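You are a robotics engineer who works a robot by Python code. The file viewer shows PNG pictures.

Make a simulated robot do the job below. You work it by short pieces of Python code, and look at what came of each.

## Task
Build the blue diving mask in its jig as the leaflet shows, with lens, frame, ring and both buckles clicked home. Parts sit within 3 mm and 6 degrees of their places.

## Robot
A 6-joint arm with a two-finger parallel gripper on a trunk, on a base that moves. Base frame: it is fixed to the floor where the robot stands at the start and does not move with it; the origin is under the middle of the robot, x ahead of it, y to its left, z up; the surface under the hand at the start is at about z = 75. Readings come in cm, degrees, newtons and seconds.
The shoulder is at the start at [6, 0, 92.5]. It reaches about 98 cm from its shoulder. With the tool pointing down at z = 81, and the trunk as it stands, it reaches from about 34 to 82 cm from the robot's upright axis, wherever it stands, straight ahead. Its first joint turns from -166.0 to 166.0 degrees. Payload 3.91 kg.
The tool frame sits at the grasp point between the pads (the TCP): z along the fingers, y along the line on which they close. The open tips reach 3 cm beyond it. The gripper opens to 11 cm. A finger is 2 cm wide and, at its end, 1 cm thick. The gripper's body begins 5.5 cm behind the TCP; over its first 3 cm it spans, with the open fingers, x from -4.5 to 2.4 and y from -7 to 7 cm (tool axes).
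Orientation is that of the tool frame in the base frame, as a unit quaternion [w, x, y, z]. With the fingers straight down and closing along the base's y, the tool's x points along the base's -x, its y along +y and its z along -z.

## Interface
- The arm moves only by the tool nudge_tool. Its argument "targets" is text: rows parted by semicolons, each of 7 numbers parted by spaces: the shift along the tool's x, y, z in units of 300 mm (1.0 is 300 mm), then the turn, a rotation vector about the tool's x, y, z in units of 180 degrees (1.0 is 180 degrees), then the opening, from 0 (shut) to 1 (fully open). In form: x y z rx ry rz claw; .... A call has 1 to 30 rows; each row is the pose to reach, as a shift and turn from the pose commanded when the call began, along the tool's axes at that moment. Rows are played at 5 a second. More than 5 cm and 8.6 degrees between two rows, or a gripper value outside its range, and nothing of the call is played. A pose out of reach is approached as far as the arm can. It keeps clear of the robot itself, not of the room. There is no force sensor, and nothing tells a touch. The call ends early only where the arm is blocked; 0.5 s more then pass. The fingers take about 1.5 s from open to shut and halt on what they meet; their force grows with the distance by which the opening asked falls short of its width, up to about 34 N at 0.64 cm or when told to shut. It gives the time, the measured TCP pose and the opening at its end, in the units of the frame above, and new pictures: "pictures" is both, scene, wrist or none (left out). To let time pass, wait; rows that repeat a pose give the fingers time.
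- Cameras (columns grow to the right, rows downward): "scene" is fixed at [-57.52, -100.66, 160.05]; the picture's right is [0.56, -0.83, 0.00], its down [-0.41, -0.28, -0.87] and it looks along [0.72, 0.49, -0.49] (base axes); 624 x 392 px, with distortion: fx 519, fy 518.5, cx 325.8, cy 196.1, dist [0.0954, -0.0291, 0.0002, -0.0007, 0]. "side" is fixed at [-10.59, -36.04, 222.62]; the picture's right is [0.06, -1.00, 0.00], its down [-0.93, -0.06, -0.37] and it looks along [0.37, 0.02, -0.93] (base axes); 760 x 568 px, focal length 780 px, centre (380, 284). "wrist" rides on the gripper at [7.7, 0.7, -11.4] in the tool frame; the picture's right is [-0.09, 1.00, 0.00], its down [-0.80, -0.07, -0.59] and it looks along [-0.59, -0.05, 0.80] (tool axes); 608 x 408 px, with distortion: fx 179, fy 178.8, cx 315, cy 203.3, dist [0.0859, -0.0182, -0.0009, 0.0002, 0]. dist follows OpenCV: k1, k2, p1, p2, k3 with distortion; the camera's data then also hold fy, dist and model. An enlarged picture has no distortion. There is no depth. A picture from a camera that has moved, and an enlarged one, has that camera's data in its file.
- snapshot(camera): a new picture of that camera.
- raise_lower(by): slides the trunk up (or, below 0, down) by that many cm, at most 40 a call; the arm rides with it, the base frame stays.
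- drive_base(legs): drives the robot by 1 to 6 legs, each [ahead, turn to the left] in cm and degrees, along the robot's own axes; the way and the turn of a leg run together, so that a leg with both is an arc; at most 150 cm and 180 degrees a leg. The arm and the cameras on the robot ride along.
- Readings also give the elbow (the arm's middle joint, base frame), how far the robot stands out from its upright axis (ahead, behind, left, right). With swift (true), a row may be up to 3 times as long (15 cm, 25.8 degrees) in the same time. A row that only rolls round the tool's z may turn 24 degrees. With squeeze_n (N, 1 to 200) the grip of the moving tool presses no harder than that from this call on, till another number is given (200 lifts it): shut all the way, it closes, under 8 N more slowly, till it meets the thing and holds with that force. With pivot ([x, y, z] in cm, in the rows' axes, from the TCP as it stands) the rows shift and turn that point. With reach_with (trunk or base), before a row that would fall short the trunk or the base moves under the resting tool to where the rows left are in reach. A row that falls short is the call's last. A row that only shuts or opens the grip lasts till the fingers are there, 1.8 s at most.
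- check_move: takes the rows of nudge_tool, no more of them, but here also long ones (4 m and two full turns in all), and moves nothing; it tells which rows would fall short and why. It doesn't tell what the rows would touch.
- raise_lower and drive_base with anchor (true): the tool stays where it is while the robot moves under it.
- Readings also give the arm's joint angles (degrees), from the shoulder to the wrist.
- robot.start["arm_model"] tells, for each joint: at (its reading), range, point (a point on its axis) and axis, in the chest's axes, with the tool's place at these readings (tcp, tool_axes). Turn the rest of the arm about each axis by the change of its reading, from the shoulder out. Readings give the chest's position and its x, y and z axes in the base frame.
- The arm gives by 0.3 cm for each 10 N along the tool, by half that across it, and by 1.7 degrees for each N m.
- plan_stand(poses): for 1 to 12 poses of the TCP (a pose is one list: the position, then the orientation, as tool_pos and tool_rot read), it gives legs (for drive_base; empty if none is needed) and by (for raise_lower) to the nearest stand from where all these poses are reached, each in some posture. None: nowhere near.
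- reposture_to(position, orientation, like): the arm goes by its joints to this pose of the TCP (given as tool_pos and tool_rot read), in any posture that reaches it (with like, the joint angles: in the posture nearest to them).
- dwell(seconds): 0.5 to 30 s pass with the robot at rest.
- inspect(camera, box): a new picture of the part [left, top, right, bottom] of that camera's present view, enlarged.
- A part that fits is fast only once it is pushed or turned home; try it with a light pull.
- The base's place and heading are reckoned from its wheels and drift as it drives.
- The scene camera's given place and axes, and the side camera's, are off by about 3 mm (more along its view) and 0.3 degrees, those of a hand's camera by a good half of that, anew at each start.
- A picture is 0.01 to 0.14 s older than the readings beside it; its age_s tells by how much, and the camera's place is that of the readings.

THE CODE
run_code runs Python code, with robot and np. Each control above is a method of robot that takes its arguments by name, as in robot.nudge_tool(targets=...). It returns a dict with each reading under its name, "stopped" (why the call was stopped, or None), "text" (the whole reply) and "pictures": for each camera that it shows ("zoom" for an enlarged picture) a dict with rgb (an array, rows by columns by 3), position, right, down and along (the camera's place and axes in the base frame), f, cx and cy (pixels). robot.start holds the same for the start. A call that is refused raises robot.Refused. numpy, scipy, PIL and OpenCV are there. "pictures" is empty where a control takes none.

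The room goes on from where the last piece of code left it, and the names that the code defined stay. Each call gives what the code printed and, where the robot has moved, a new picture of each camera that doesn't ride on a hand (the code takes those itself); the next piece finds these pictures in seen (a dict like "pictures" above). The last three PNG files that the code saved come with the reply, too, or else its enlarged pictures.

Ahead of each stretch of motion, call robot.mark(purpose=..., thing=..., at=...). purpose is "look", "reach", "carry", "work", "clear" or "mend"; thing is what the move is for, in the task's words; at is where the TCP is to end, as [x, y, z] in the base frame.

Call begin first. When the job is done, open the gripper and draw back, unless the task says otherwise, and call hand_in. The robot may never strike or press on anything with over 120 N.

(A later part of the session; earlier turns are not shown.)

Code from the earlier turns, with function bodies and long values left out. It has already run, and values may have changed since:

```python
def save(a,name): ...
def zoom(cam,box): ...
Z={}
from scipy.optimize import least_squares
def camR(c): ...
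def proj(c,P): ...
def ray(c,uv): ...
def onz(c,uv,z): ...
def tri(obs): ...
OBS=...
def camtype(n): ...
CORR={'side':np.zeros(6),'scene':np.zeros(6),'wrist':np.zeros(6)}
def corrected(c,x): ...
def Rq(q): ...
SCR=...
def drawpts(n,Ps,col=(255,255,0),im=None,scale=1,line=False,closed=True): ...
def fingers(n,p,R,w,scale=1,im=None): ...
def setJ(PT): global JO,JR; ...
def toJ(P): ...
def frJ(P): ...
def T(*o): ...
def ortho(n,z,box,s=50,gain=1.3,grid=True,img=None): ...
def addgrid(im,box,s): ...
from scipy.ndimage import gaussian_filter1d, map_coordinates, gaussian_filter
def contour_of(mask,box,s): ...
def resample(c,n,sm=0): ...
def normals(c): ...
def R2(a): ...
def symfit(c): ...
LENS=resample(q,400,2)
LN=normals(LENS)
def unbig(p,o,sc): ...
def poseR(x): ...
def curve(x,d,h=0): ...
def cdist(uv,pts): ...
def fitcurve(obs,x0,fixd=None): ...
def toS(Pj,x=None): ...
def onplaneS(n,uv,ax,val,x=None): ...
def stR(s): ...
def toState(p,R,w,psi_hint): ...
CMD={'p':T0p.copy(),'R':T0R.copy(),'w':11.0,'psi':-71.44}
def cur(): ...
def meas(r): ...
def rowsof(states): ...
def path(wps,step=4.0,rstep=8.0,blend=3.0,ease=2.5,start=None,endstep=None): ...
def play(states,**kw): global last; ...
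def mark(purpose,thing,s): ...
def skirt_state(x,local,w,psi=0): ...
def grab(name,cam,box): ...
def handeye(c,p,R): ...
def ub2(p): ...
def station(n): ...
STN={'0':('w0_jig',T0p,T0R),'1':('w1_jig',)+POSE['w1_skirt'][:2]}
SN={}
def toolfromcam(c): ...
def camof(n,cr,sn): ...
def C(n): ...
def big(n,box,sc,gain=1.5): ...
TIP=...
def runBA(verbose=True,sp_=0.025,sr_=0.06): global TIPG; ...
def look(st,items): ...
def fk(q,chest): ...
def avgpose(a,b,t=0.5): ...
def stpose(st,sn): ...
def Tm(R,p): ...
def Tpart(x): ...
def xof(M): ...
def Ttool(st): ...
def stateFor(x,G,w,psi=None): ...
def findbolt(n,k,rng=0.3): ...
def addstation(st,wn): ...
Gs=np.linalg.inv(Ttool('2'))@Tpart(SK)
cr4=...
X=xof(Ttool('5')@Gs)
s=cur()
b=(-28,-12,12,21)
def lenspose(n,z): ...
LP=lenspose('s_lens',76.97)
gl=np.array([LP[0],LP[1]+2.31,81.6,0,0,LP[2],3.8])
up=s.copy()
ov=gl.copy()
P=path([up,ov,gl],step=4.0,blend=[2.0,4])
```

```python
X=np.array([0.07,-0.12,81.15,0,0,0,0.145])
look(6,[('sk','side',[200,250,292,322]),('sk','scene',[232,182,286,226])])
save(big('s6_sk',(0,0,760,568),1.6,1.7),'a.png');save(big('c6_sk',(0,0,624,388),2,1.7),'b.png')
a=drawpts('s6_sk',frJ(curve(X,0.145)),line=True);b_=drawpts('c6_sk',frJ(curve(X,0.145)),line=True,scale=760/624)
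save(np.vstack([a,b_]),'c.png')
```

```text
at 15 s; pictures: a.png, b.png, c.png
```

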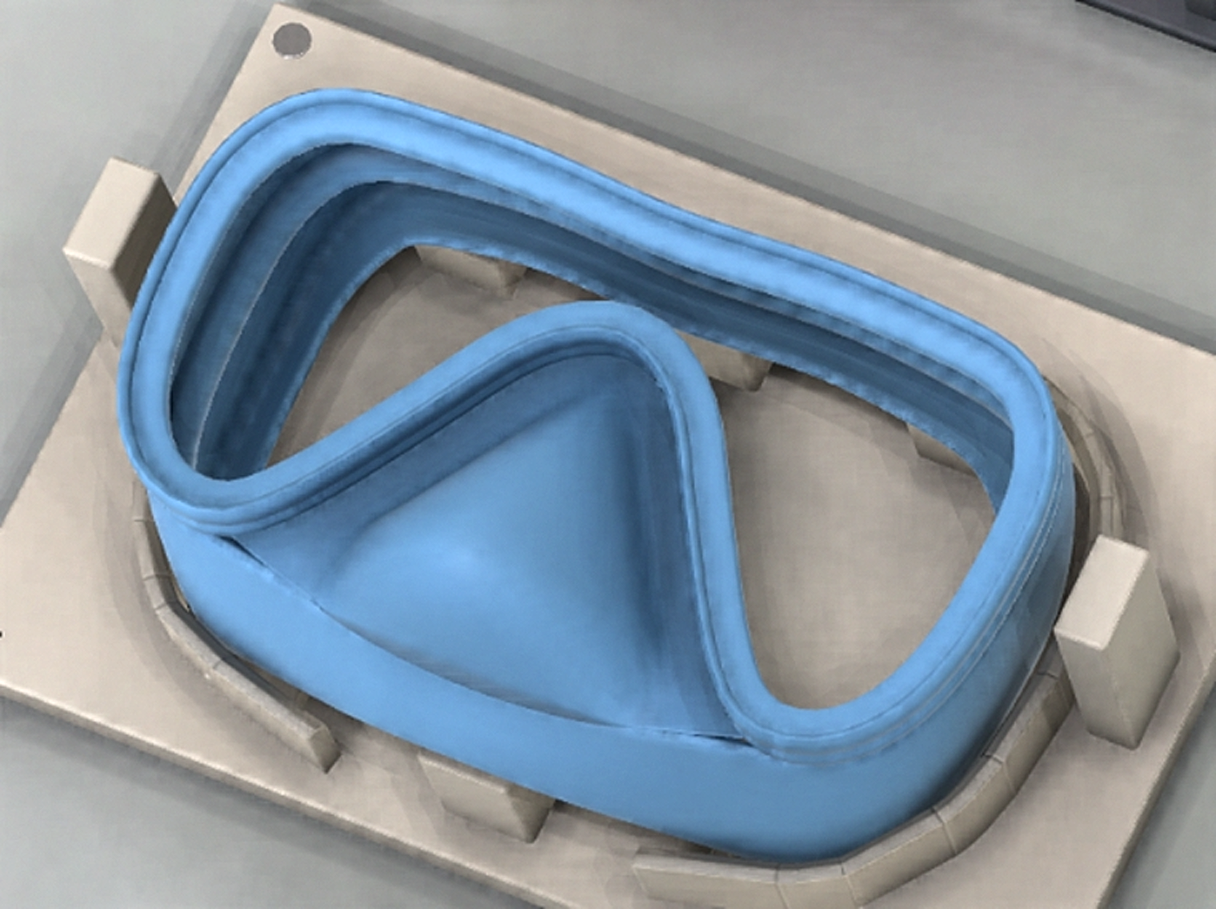

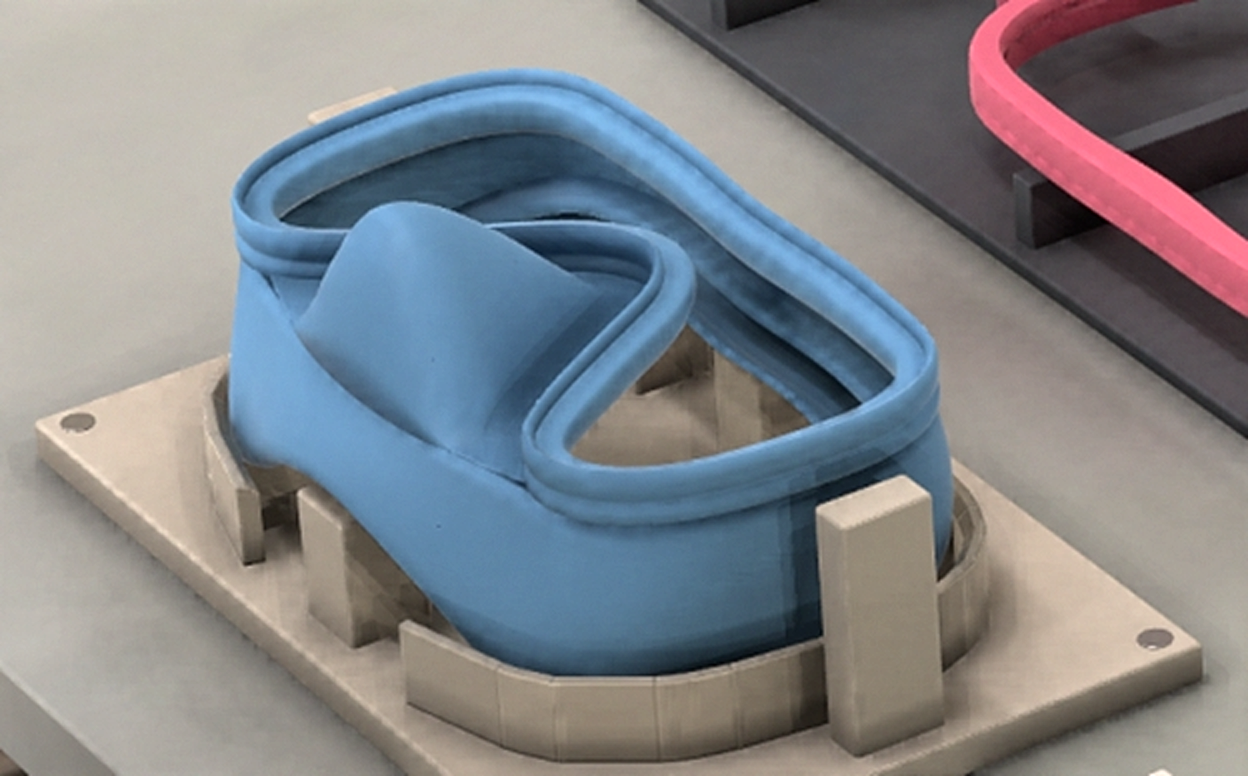

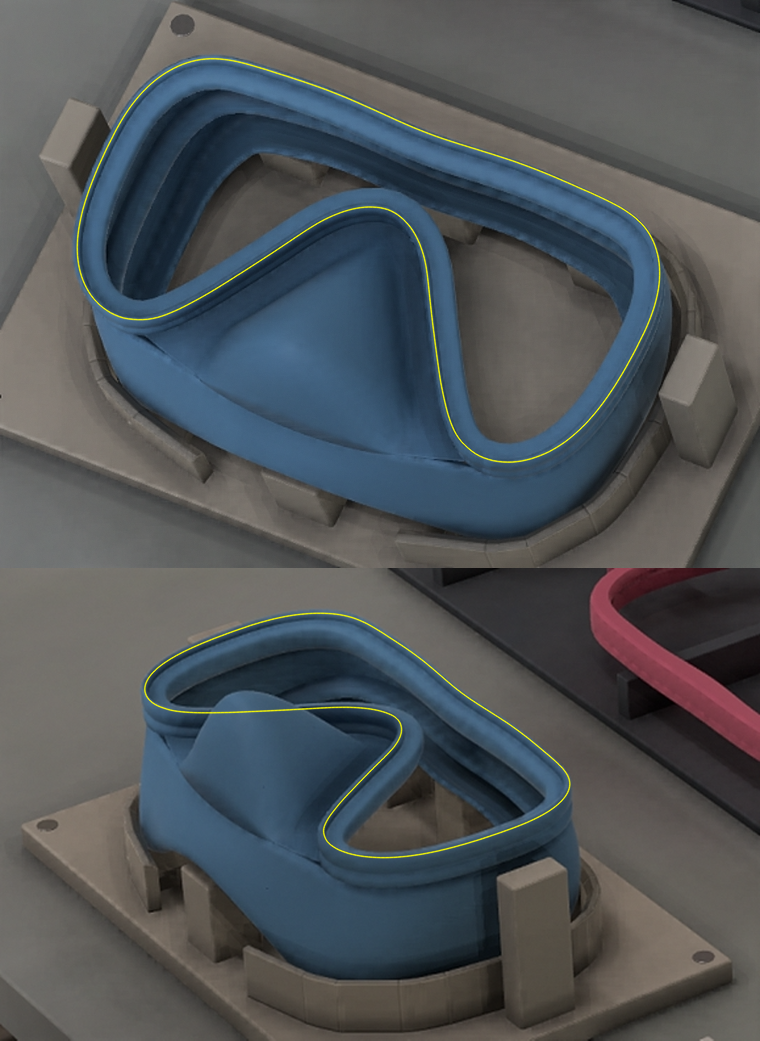

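```python
cr6={'s6_sk':unbig([(340,93),(280,108),(215,165),(165,250),(130,340),(122,410),(145,475),(215,511),(280,496),(380,441),(480,378),(560,338),(610,331),(660,365),(690,450),(705,580),(720,670),(750,728),(810,742),(880,720),(960,640),(1025,530),(1054,440),(1035,378),(960,318),(820,262),(690,217),(580,168),(450,117)],(0,0),1.6),
'c6_sk':unbig([(520,73),(440,83),(330,127),(255,168),(236,200),(260,226),(320,232),(500,226),(600,226),(650,240),(659,268),(620,315),(560,372),(528,425),(545,463),(610,483),(700,477),(800,452),(890,415),(931,365),(915,322),(850,268),(770,215),(680,148),(590,88)],(0,0),2)}
SJ=fitcurve(cr6,X+0.01)
look(6,[('lens','wrist',[240,60,410,225]),('tip','wrist',[262,135,364,203]),('lens','scene',[240,148,292,184]),('grip','scene',[245,120,305,175])])
addstation('6','w6_all')
save(big('w6_lens',(0,0,608,410),2,1.7),'a.png');save(big('c6_lens',(0,0,624,388),2,1.7),'b.png');save(big('c6_grip',(0,0,624,388),2,2),'c.png')
```

```text
[ 0.072 -0.143 81.128  0.485  0.501 -0.14   0.127] 1.916596072400402 [0.032 0.025 0.053 0.658 0.407 0.307 0.018]
at 15 s; pictures: a.png, b.png, c.png
```

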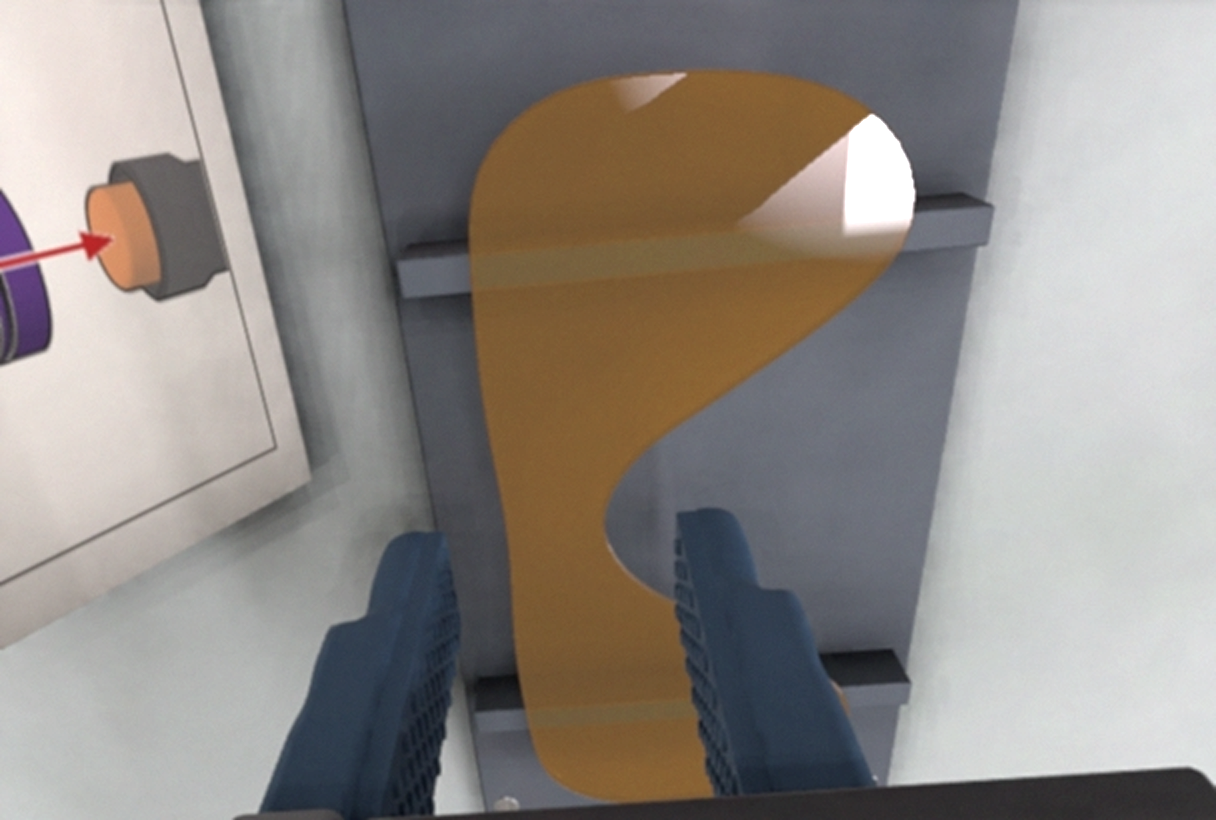

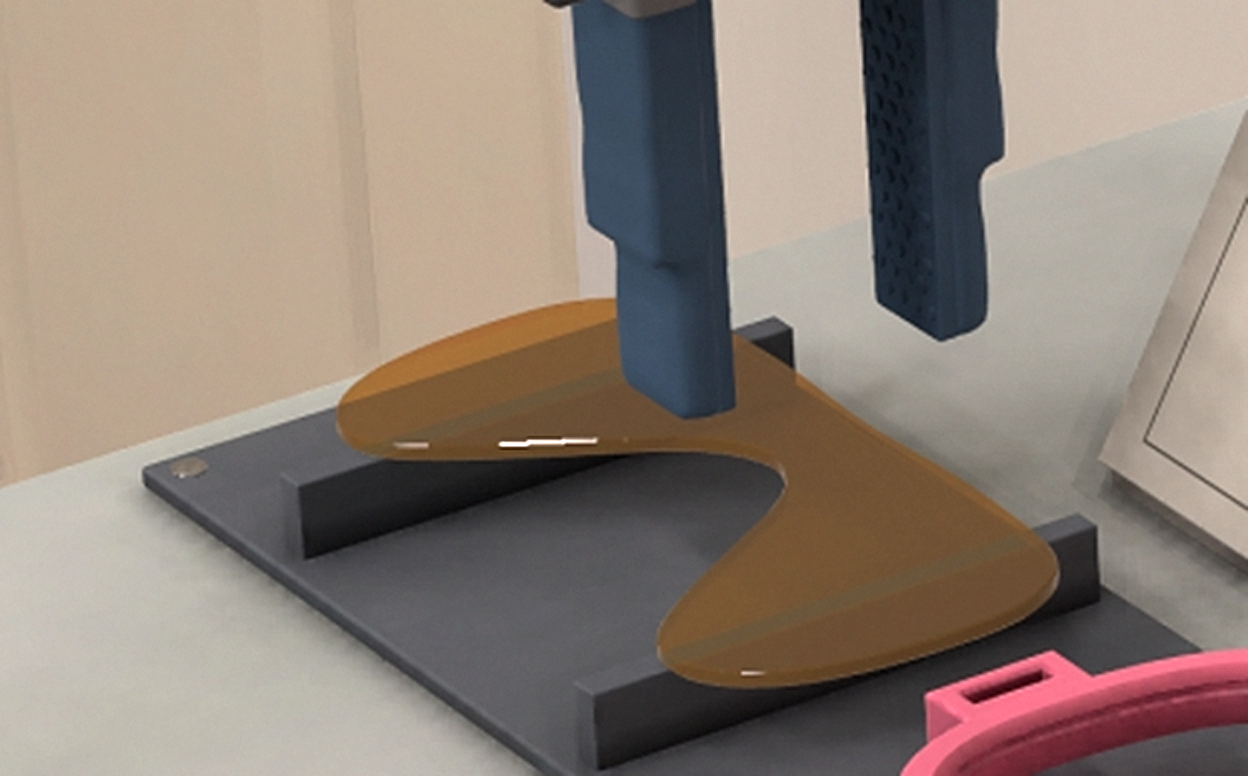

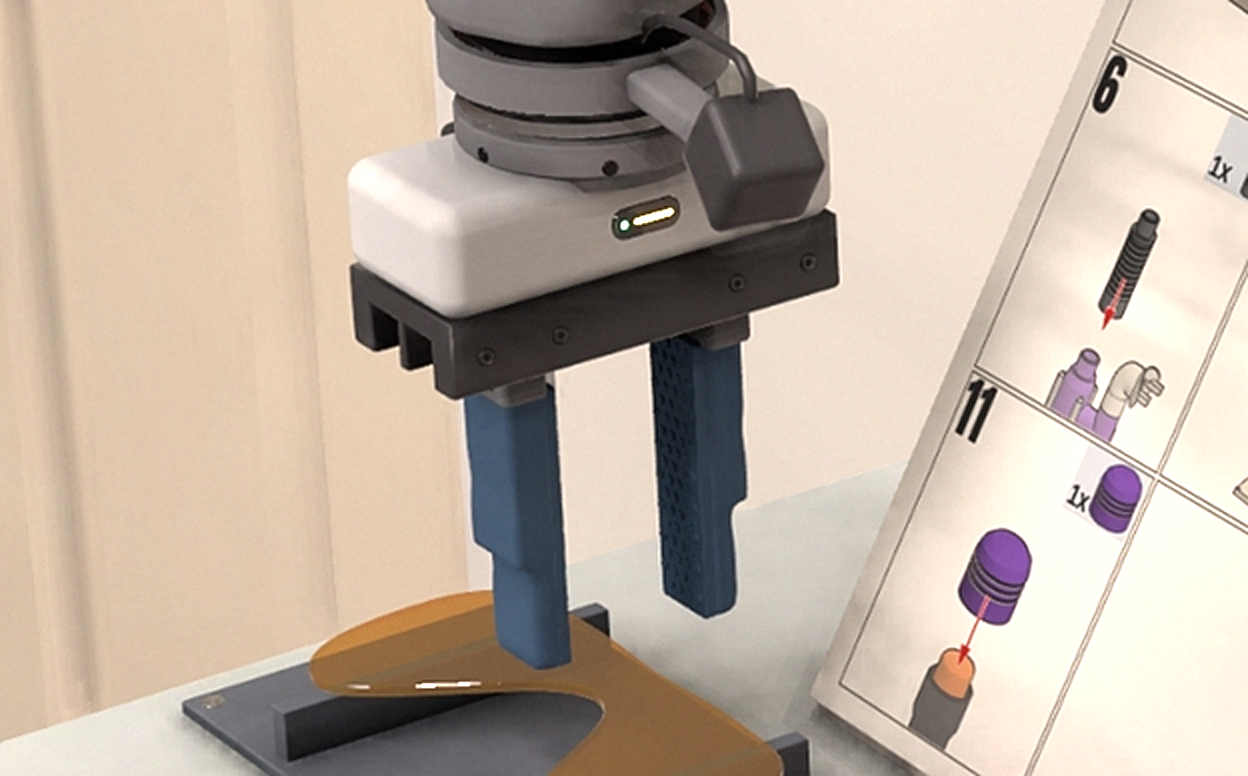

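```python
for k,p in zip('dcba',[(487,357),(561,335),(738,283),(809,261.5)]): SCR[k].append(('c6_grip',ub2(p)))
TIP+=[('c6_lens',1,1,3.81,ub2((736,409))),('c6_lens',1,-1,3.81,ub2((940,342))),('c6_lens',-1,-1,3.81,ub2((876,301))),('w6_lens',1,-1,3.81,ub2((446,531))),('w6_lens',1,1,3.81,ub2((677,513)))]
OBS['leaf'].append(('w6_lens',ub2((311,483))));OBS['leaf'].append(('c6_lens',ub2((1099,459))))
OBS['rRn+']=[('w6_lens',ub2((993,206))),('c6_lens',ub2((594,695))),('s_lens',(431,439))]
OBS['rRn-']=[('w6_lens',ub2((989,243))),('c6_lens',ub2((577,683))),('s_lens',(416,433))]
OBS['rRf+']=[('w6_lens',ub2((397,260))),('c6_lens',ub2((1096,526))),('s_lens',(552,215))]
OBS['rRf-']=[('w6_lens',ub2((402,298))),('c6_lens',ub2((1078,514))),('s_lens',(537,210))]
OBS['rLf+']=[('w6_lens',ub2((475,710))),('c6_lens',ub2((793,328))),('s_lens',(319,131))]
OBS['rLn+']=[('w6_lens',ub2((910,681))),('c6_lens',ub2((298,487)))]
for st in ('4','5'): STN.pop(st,None)
PT=runBA(sp_=0.08,sr_=0.12); setJ(PT)
for k in PT:
    if k[0]=='r': print(k,toJ(PT[k]))
st='6';print(st,'true',toState(*stpose(st,SN),0,0)[:6],'\n   cam',toState(*toolfromcam(Z[STN[st][0]]),0,0)[:6],'\n   read',toState(*STN[st][1:3],0,0)[:6],'\n cmd',cur())
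def sil(x,n,d=0.0,th=0.3,outline=None,nrm=None):
    # silhouette of a prism: per point choose top or bottom edge
    O=LENS if outline is None else outline; N=LN if nrm is None else nrm
    cam=toS(toJ(C(n)['position']),x); q=O+d*N
    facing=np.sum((cam[:2]-q)*N,1)>0
    return np.c_[q,np.where(facing,-th/2,th/2)]@poseR(x).T+x[:3]
def edgepts(n,P3,score,rng=8,mask=None,minstep=8):
    uv=proj(C(n),frJ(P3)); t=np.roll(uv,-2,0)-np.roll(uv,2,0); t/=np.linalg.norm(t,axis=1)[:,None]; nn=np.c_[t[:,1],-t[:,0]]
    if np.sum(uv[:,0]*np.roll(uv[:,1],-1)-uv[:,1]*np.roll(uv[:,0],-1))<0: nn=-nn
    S=gaussian_filter(score,0.8); ts=np.arange(-rng,rng+.01,0.25); out=[]; idx=[]; H,W=S.shape
    for i,(p,d) in enumerate(zip(uv,nn)):
        if not(rng+2<p[0]<W-rng-2 and rng+2<p[1]<H-rng-2): continue
        if mask is not None and not mask[i]: continue
        q=p+ts[:,None]*d; v=map_coordinates(S,[q[:,1],q[:,0]],order=1); g=-gaussian_filter1d(v,2,order=1)*4
        j=np.argmax(g)
        if 4<j<len(ts)-5 and g[j]*3>minstep: out.append(q[j]); idx.append(i)
    return np.array(out),np.array(idx)
def amber(n): im=Z[n]['rgb'].astype(float); return im[...,0]-im[...,2]
def fitsil(names,x0,score,free,rng=8,iters=3,prior=None,masks={},outline=None,nrm=None,minstep=8):
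    x=np.array(x0,float)  # pose6, d, th
    for it in range(iters):
        E={n:edgepts(n,sil(x,n,x[6],x[7],outline,nrm),score(n),rng if it==0 else max(3,rng/2),masks.get(n),minstep)[0] for n in names}
        def f(y):
            xx=x.copy(); xx[free]=x[free]+y
            r=[cdist(proj(C(n),frJ(sil(xx,n,xx[6],xx[7],outline,nrm))),E[n]) for n in names if len(E[n])]
            if prior is not None: r.append(((xx-np.array(x0))/np.array(prior))[free])
            return np.concatenate(r)
        o=least_squares(f,np.zeros(len(free)),loss='cauchy',f_scale=0.7,diff_step=None,x_scale=0.1); x[free]+=o.x
    print(x,'n',{n:len(E[n]) for n in names},'med',np.median(np.abs(o.fun)).round(2)); return x
LX=fitsil(['s_lens','w0_lens','w1_lens','c6_lens','w6_lens','c_skirt'],[-19.98,16.61,76.97,0,0,0.02,0,0.25],amber,[0,1,2,5,6,7])
for n in ['s_lens','w0_lens','w1_lens','c6_lens','w6_lens']: fitsil([n],LX,amber,[0,1,5,6])
fitsil(['w6_lens'],LX,amber,[0,1,2,5])
save(drawpts('w6_lens',frJ(sil(LX,'w6_lens',LX[6],LX[7])),line=True,scale=2),'a.png');save(drawpts('c6_lens',frJ(sil(LX,'c6_lens',LX[6],LX[7])),line=True,scale=2),'b.png')
```

```text
cost 38.88063126785046 264 max 2.342098525458501
{'side': array([-0.068, -0.028, -0.3  ,  0.001,  0.025,  0.017]), 'scene': array([ 0.105, -0.064,  0.486, -0.201,  0.012,  0.141]), 'wrist': array([-0.183, -0.097, -0.1  , -0.165,  0.033, -0.054])} [0.017 0.03  0.046 0.083 0.06  0.056]
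screw/tip [ 2.363 -6.432  2.513  4.579  0.968  0.084  0.   ]
{'0': array([-0.045, -0.026, -0.013, -0.071,  0.015,  0.029]), '1': array([ 0.046, -0.053,  0.013,  0.132,  0.047, -0.043]), '2': array([-0.003,  0.032,  0.055,  0.091, -0.03 , -0.027]), '3': array([-0.05 ,  0.039,  0.017, -0.061, -0.174,  0.005]), '6': array([ 0.007,  0.053, -0.064, -0.01 , -0.02 ,  0.054])}
Jfl [52.773  0.596 75.772] [0.045 0.043 0.061]
Jnr [ 36.476 -12.72   75.777] [0.053 0.053 0.06 ]
Bnl [ 37.931 -19.725  75.395] [0.056 0.059 0.062]
Rfl [73.655 14.167 75.395] [0.069 0.055 0.062]
Rfr [ 55.596 -39.682  75.397] [0.071 0.088 0.063]
[44.632 -6.064  0.   ] -108.53111870358832
rRn+ [-15.084  11.724  76.734]
rRn- [-15.619  11.712  76.755]
rRf+ [-15.064  21.255  76.776]
rRf- [-15.653  21.279  76.743]
rLf+ [-24.312  21.273  76.734]
rLn+ [-24.29   11.724  76.71 ]
6 true [-19.971  18.919  81.667  -0.038  -0.192   0.24 ] 
   cam [-20.115  19.023  81.656  -0.065  -0.247   0.29 ] 
   read [-19.919  18.95   81.58    0.027  -0.16    0.299] 
 cmd [-19.994  18.9    81.6    -0.      0.      0.04    3.8  ]
[-20.001  16.624  76.924   0.      0.     -0.004  -0.049   0.253] n {'s_lens': 400, 'w0_lens': 400, 'w1_lens': 364, 'c6_lens': 372, 'w6_lens': 309, 'c_skirt': 396} med 0.25
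[-20.022  16.616  76.924   0.      0.      0.004  -0.049   0.253] n {'s_lens': 400} med 0.01
[-19.988  16.628  76.924   0.      0.     -0.026  -0.052   0.253] n {'w0_lens': 400} med 0.25
[-20.011  16.644  76.924   0.      0.     -0.017  -0.053   0.253] n {'w1_lens': 364} med 0.25
[-19.985  16.609  76.924   0.      0.     -0.003  -0.046   0.253] n {'c6_lens': 372} med 0.01
[-19.952  16.628  76.924   0.      0.     -0.069  -0.044   0.253] n {'w6_lens': 309} med 0.01
[-19.946  16.629  76.95    0.      0.     -0.055  -0.049   0.253] n {'w6_lens': 308} med 0.02
at 15 s; pictures: a.png, b.png
```

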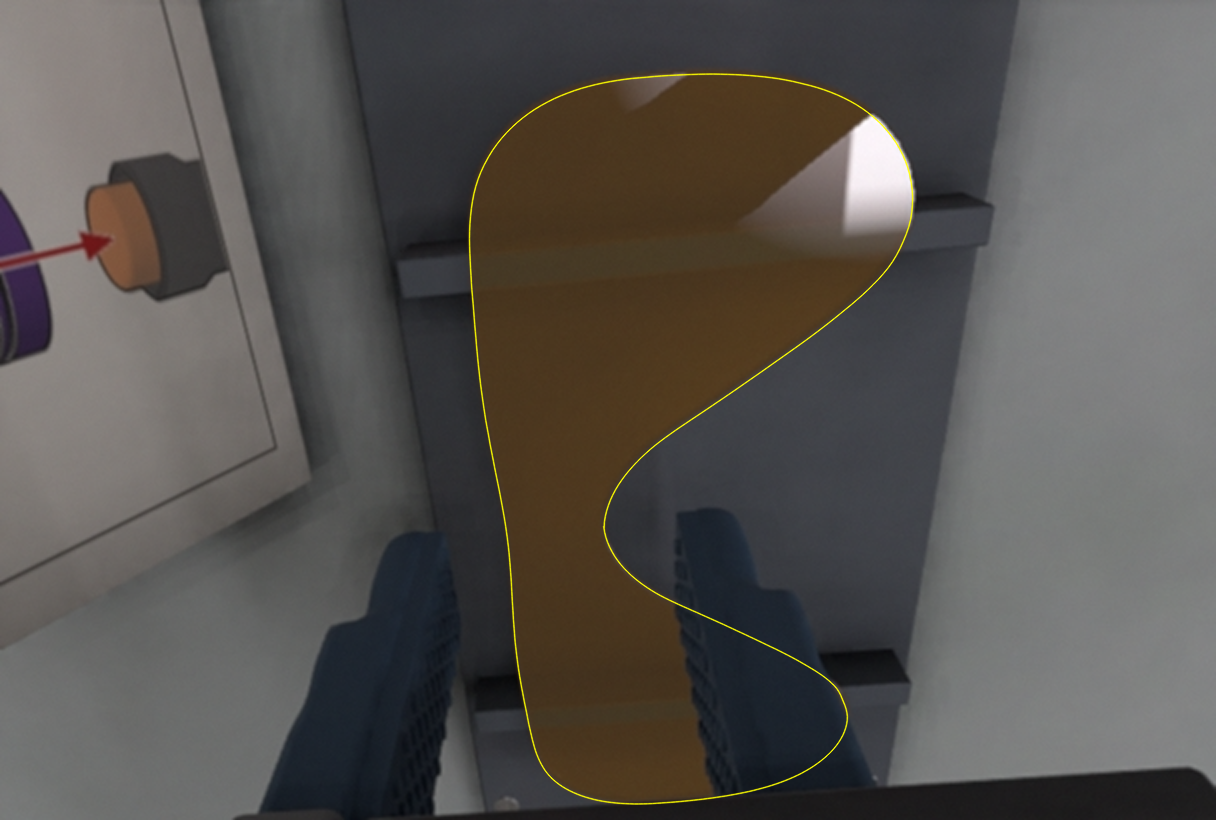

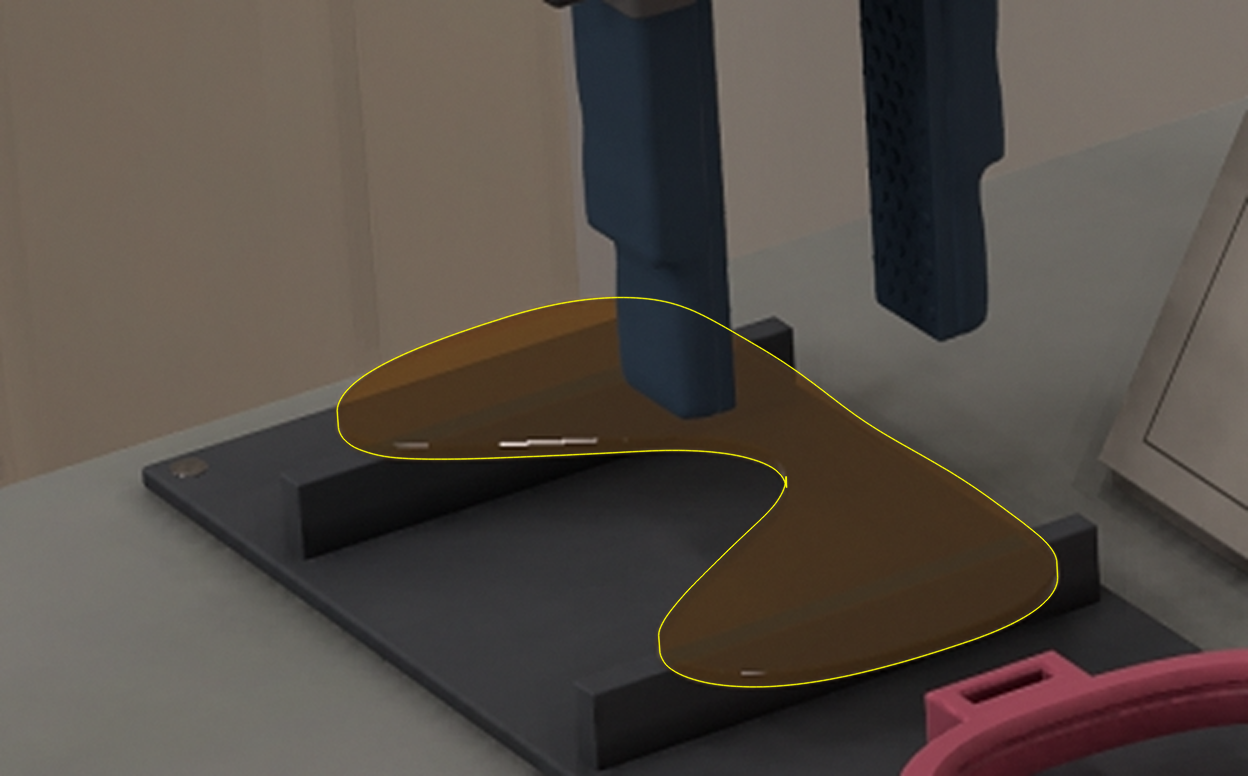

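```python
s=cur(); s[1]+=0.02; s[2]=79.77; s[5]=-0.1; s[6]=3.3
mark('reach','lens',s)
r=play(path([s],step=1.0,ease=2),pictures='wrist')
look(7,[('lens','wrist',[240,60,410,225]),('lens','scene',[240,148,292,184]),('grip','scene',[245,123,305,178])])
addstation('7','w7_lens')
def quickstation(st,extra,verbose=True):
    # extra(sn) -> residuals; cameras fixed
    def f(x):
        sn=dict(SN); sn[st]=x
        return np.r_[extra(sn),x[:3]/0.08,x[3:]/0.12]
    o=least_squares(f,SN[st]+1e-4,loss='soft_l1',f_scale=2,x_scale=0.1); SN[st]=o.x
    if verbose: print(st,'true',toState(*stpose(st,SN),0,CMD['psi'])[:6],'cmd',cur()[:6],'rms',np.sqrt(np.mean(o.fun**2)).round(2))
def silres(n,x,score,rng=8,mask=None,outline=None,nrm=None,wt=0.15,minstep=8):
    P3=frJ(sil(x,n,x[6],x[7],outline,nrm)); E=edgepts(n,toJ(P3),score(n),rng,mask,minstep)[0]
    return lambda sn: wt*np.clip(cdist(proj(camof(n,CORR,sn),P3),E),-3*rng,3*rng)
LX6=LX.copy(); LX6[:3]=[-19.965,16.627,76.935]; LX6[5]=-0.04
for it in range(2): quickstation('7',silres('w7_lens',LX6,amber,wt=0.5))
save(fingers('c7_lens',*stpose('7',SN),3.3+0.16,scale=2),'a.png');save(drawpts('w7_lens',frJ(sil(LX6,'w7_lens',LX[6],LX[7])),line=True,scale=2),'b.png')
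```

```text
t 16.4 rows 4 stopped None 
 cmd [-19.994  18.92   79.77    0.      0.     -0.1     3.3  ] 
 got [-20.023  18.82   79.8    -0.134  -0.186  -0.021   3.37 ] [-6.3, 44.7, 0.0, 80.1, -0.2, 55.3, -65.0] [0.0, 0.01, 92.49]
7 true [-20.018  18.976  79.711  -0.122  -0.166   0.027] cmd [-19.994  18.92   79.77   -0.      0.     -0.1  ] rms 0.28
7 true [-20.019  18.976  79.707  -0.118  -0.166   0.027] cmd [-19.994  18.92   79.77   -0.      0.     -0.1  ] rms 0.26
at 16 s; pictures: scene, side, a.png, b.png
```

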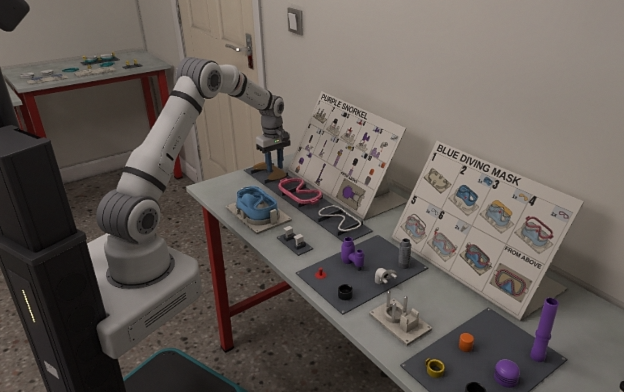

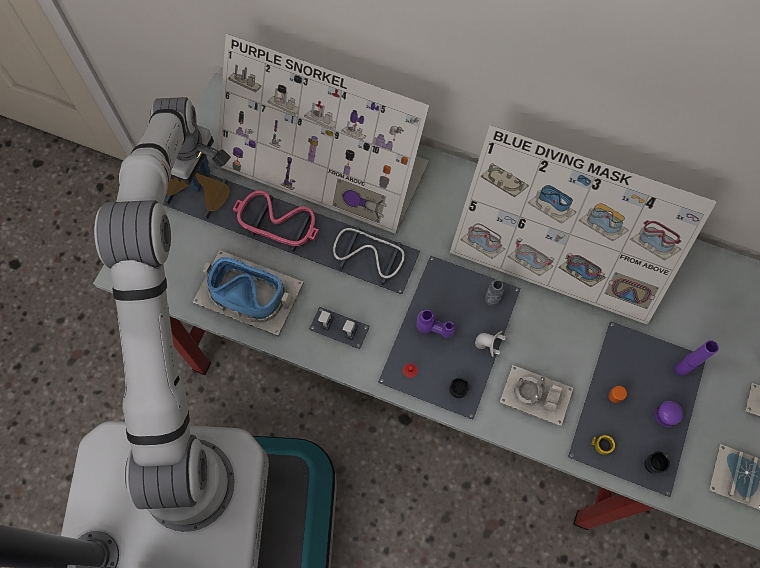

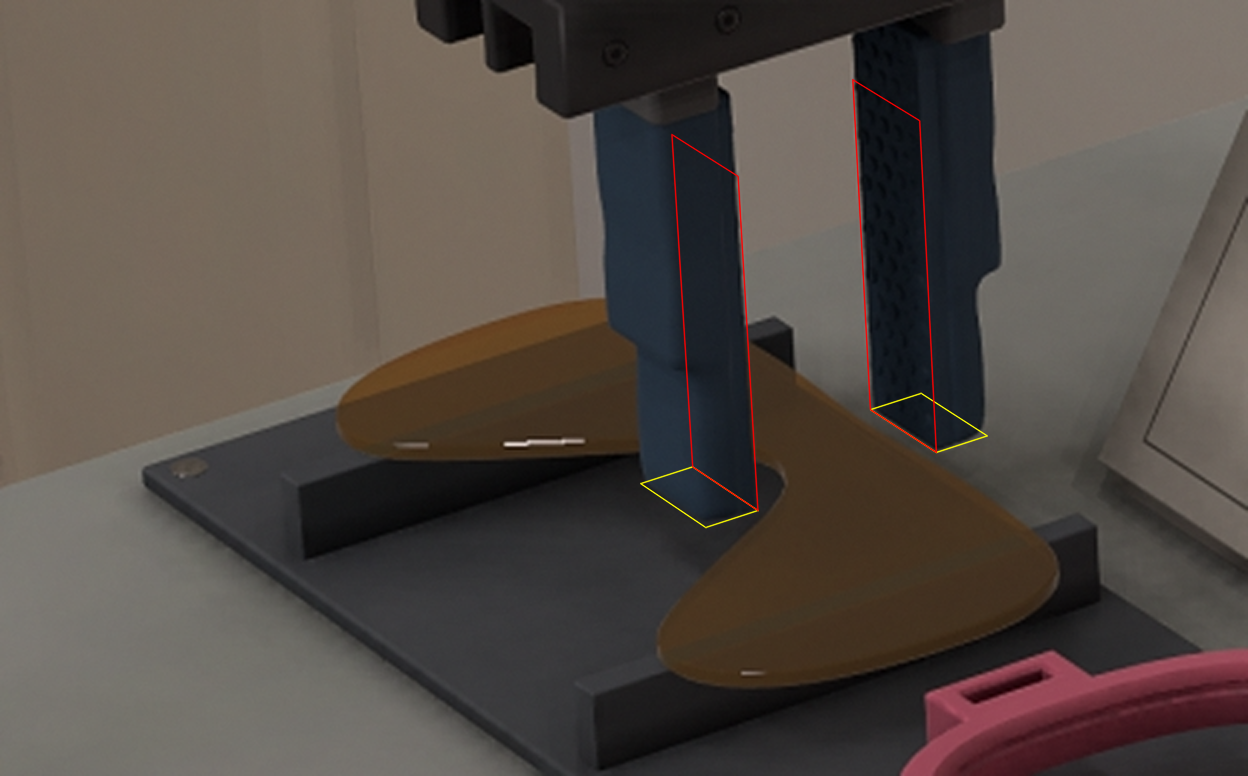

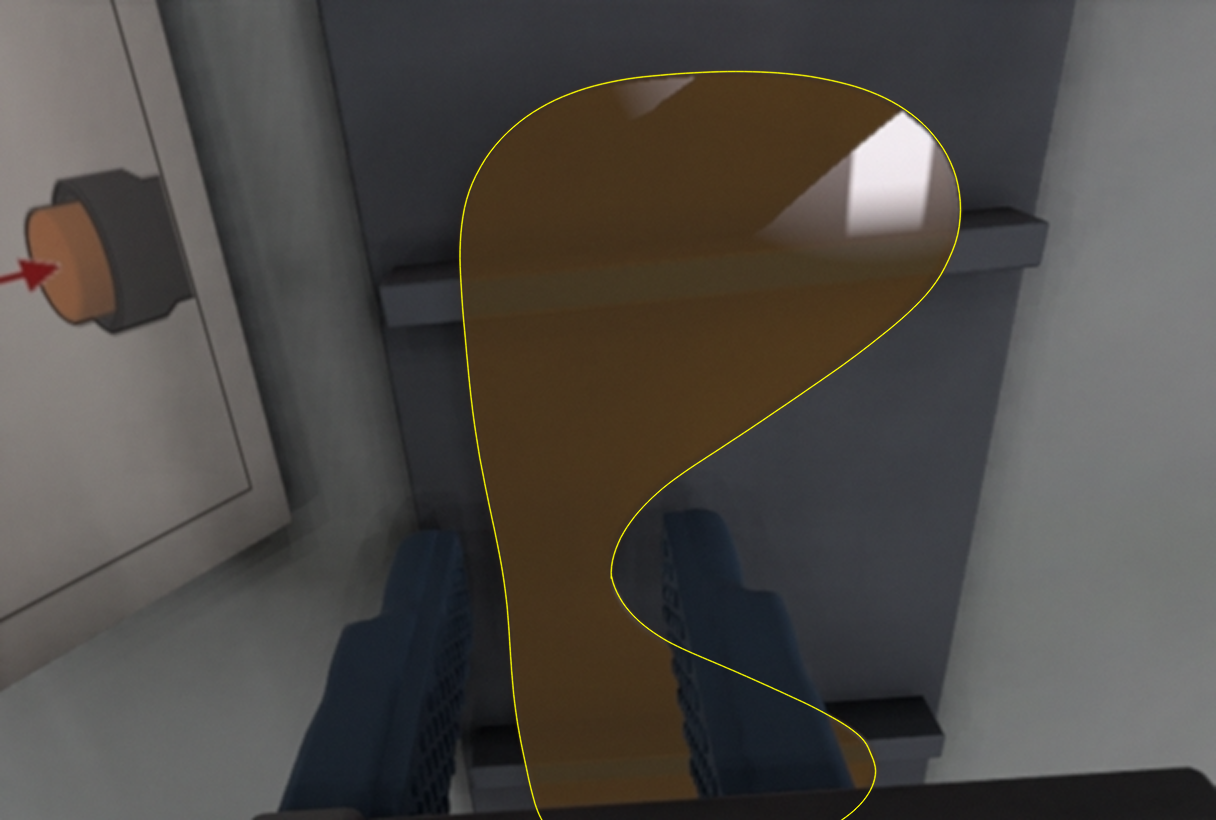

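```python
s=cur(); s[2]+=0.11; s[0]+=0.03; s[1]-=0.02; s[6]=2.9
s2=s.copy(); s2[6]=0
r=play([s,s2],squeeze_n=8,pictures='wrist')
look(8,[('lens','wrist',[240,60,410,225]),('lens','scene',[240,148,292,184])])
addstation('8','w8_lens')
def railobs(n,keys,rng=6):
    return None
for it in range(2): quickstation('8',silres('w8_lens',LX6,amber,wt=0.5))
save(big('c8_lens',(0,0,624,388),2,1.7),'a.png');save(big('w8_lens',(0,0,608,410),2,1.7),'b.png')
fitsil(['c8_lens'],LX,amber,[0,1,5])
```

```text
t 18.1 rows 2 stopped None 
 cmd [-19.964  18.9    79.88   -0.      0.     -0.1     0.   ] 
 got [-20.043  18.94   79.94    0.16    0.026  -0.021   1.84 ] [-6.2, 44.5, 0.0, 80.3, -0.1, 55.1, -65.2] [-0.01, 0.01, 92.5]
8 true [-19.996  19.115  79.879   0.121   0.105   0.122] cmd [-19.964  18.9    79.88   -0.      0.     -0.1  ] rms 0.64
8 true [-19.998  19.116  79.872   0.133   0.075   0.104] cmd [-19.964  18.9    79.88   -0.      0.     -0.1  ] rms 0.53
[-19.98   16.471  76.924   0.      0.      0.018  -0.049   0.253] n {'c8_lens': 341} med 0.01
at 18 s; pictures: scene, side, a.png, b.png
```

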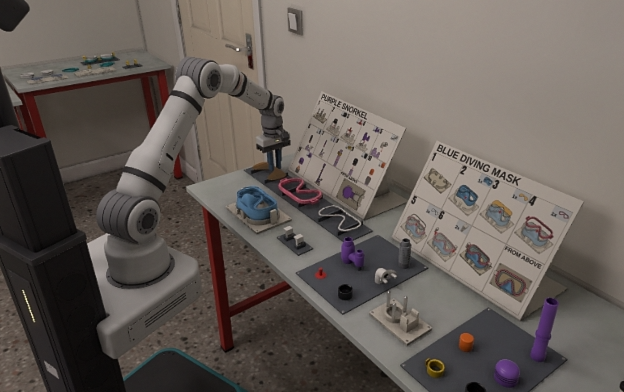

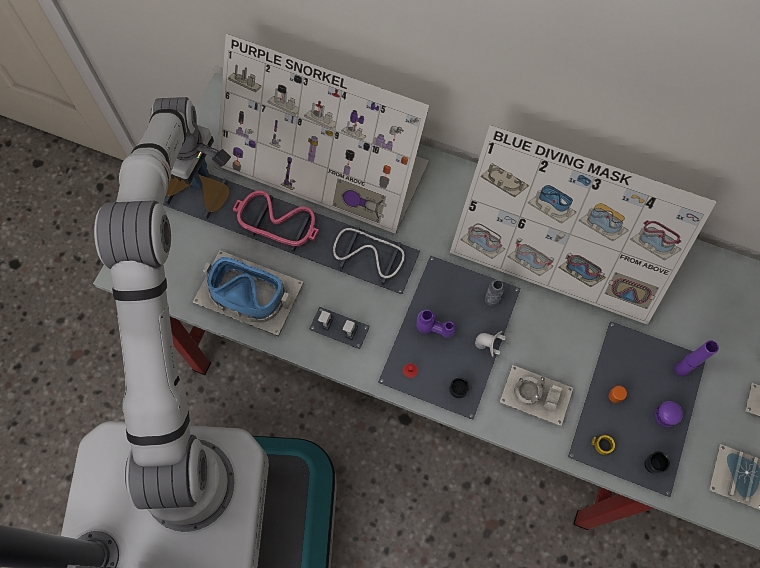

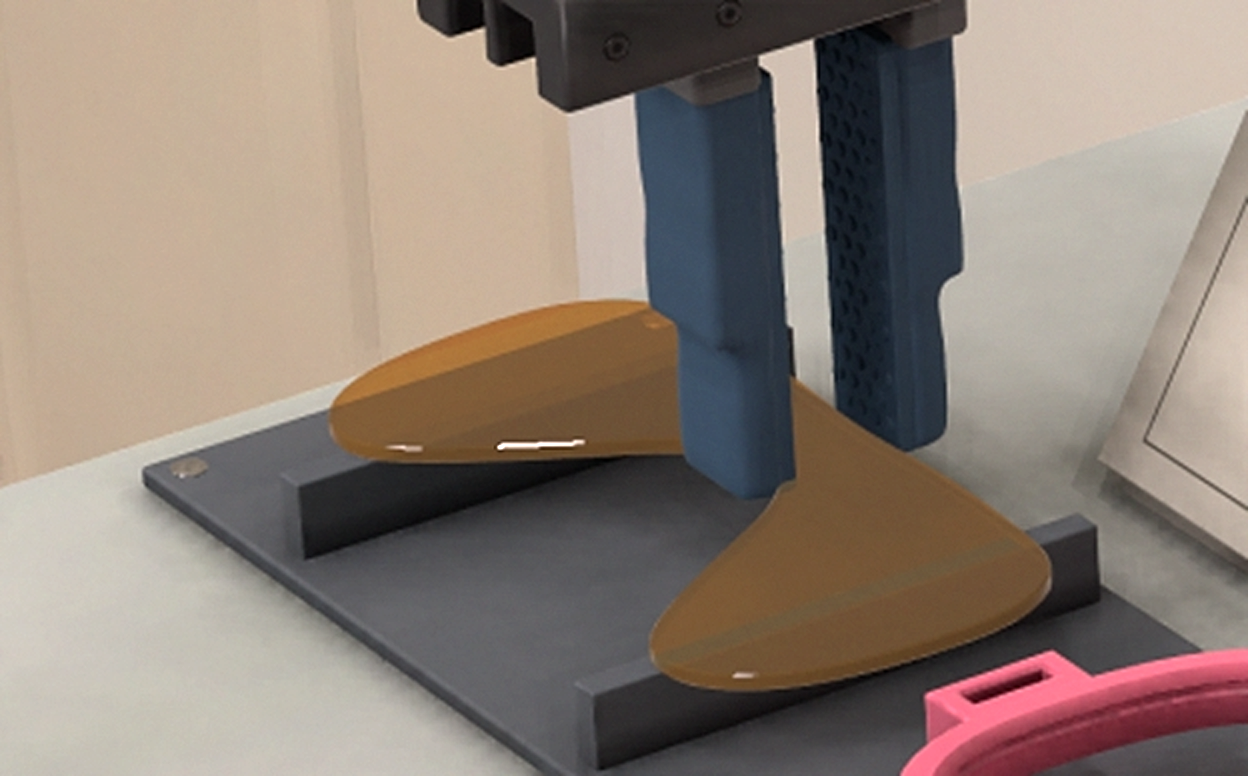

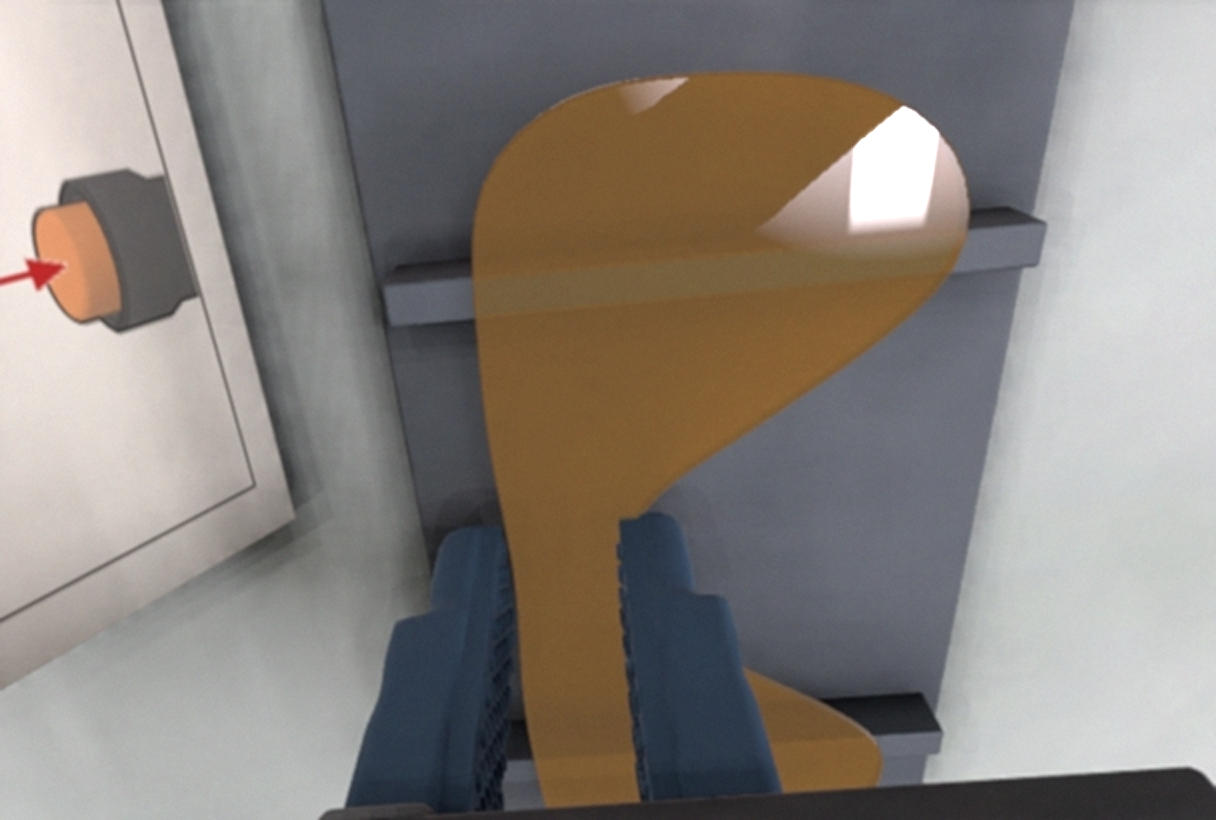

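```python
s=cur(); s[2]+=2.5
mark('carry','lens',np.array([0.07,2.3,84.2]))
r=play(path([s],step=1.5,ease=2),pictures='wrist')
look(9,[('lens','wrist',[240,60,410,225]),('lens','scene',[240,144,292,180])])
addstation('9','w9_lens')
x0=LX.copy(); x0[1]=16.47; x0[2]+=2.5
def lensmask(occl=1.6): return ~((np.abs(LENS[:,0])<occl)&(LENS[:,1]>0))
L9=fitsil(['w9_lens'],x0,amber,[0,1,2,3,4,5],rng=12,masks={'w9_lens':lensmask()},iters=4)
Gl=np.linalg.inv(Ttool('9'))@Tpart(L9); print(Gl)
L9c=fitsil(['c9_lens'],L9,amber,[0,1,3,4,5],rng=10,masks={'c9_lens':lensmask()},iters=4)
save(drawpts('w9_lens',frJ(sil(L9,'w9_lens',LX[6],LX[7])),line=True,scale=2),'a.png');save(big('c9_lens',(0,0,624,388),2,1.7),'b.png')
```

```text
t 19.2 rows 4 stopped None 
 cmd [-19.964  18.9    82.38    0.      0.     -0.1     0.   ] 
 got [-19.894  18.969  82.33    0.16    0.026  -0.021   1.82 ] [-6.2, 42.6, 0.0, 79.5, 0.0, 57.7, -65.3] [-0.01, 0.01, 92.49]
[-19.909  16.467  79.379  -0.587  -0.062  -0.076  -0.049   0.253] n {'w9_lens': 243} med 0.22
[[ 1.     0.001 -0.002  0.028]
 [ 0.001 -1.    -0.013  2.501]
 [-0.002  0.013 -1.     2.937]
 [ 0.     0.     0.     1.   ]]
[-20.003  16.5    79.379   0.19    0.067  -0.042  -0.049   0.253] n {'c9_lens': 301} med 0.0
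at 19 s; pictures: scene, side, a.png, b.png
```

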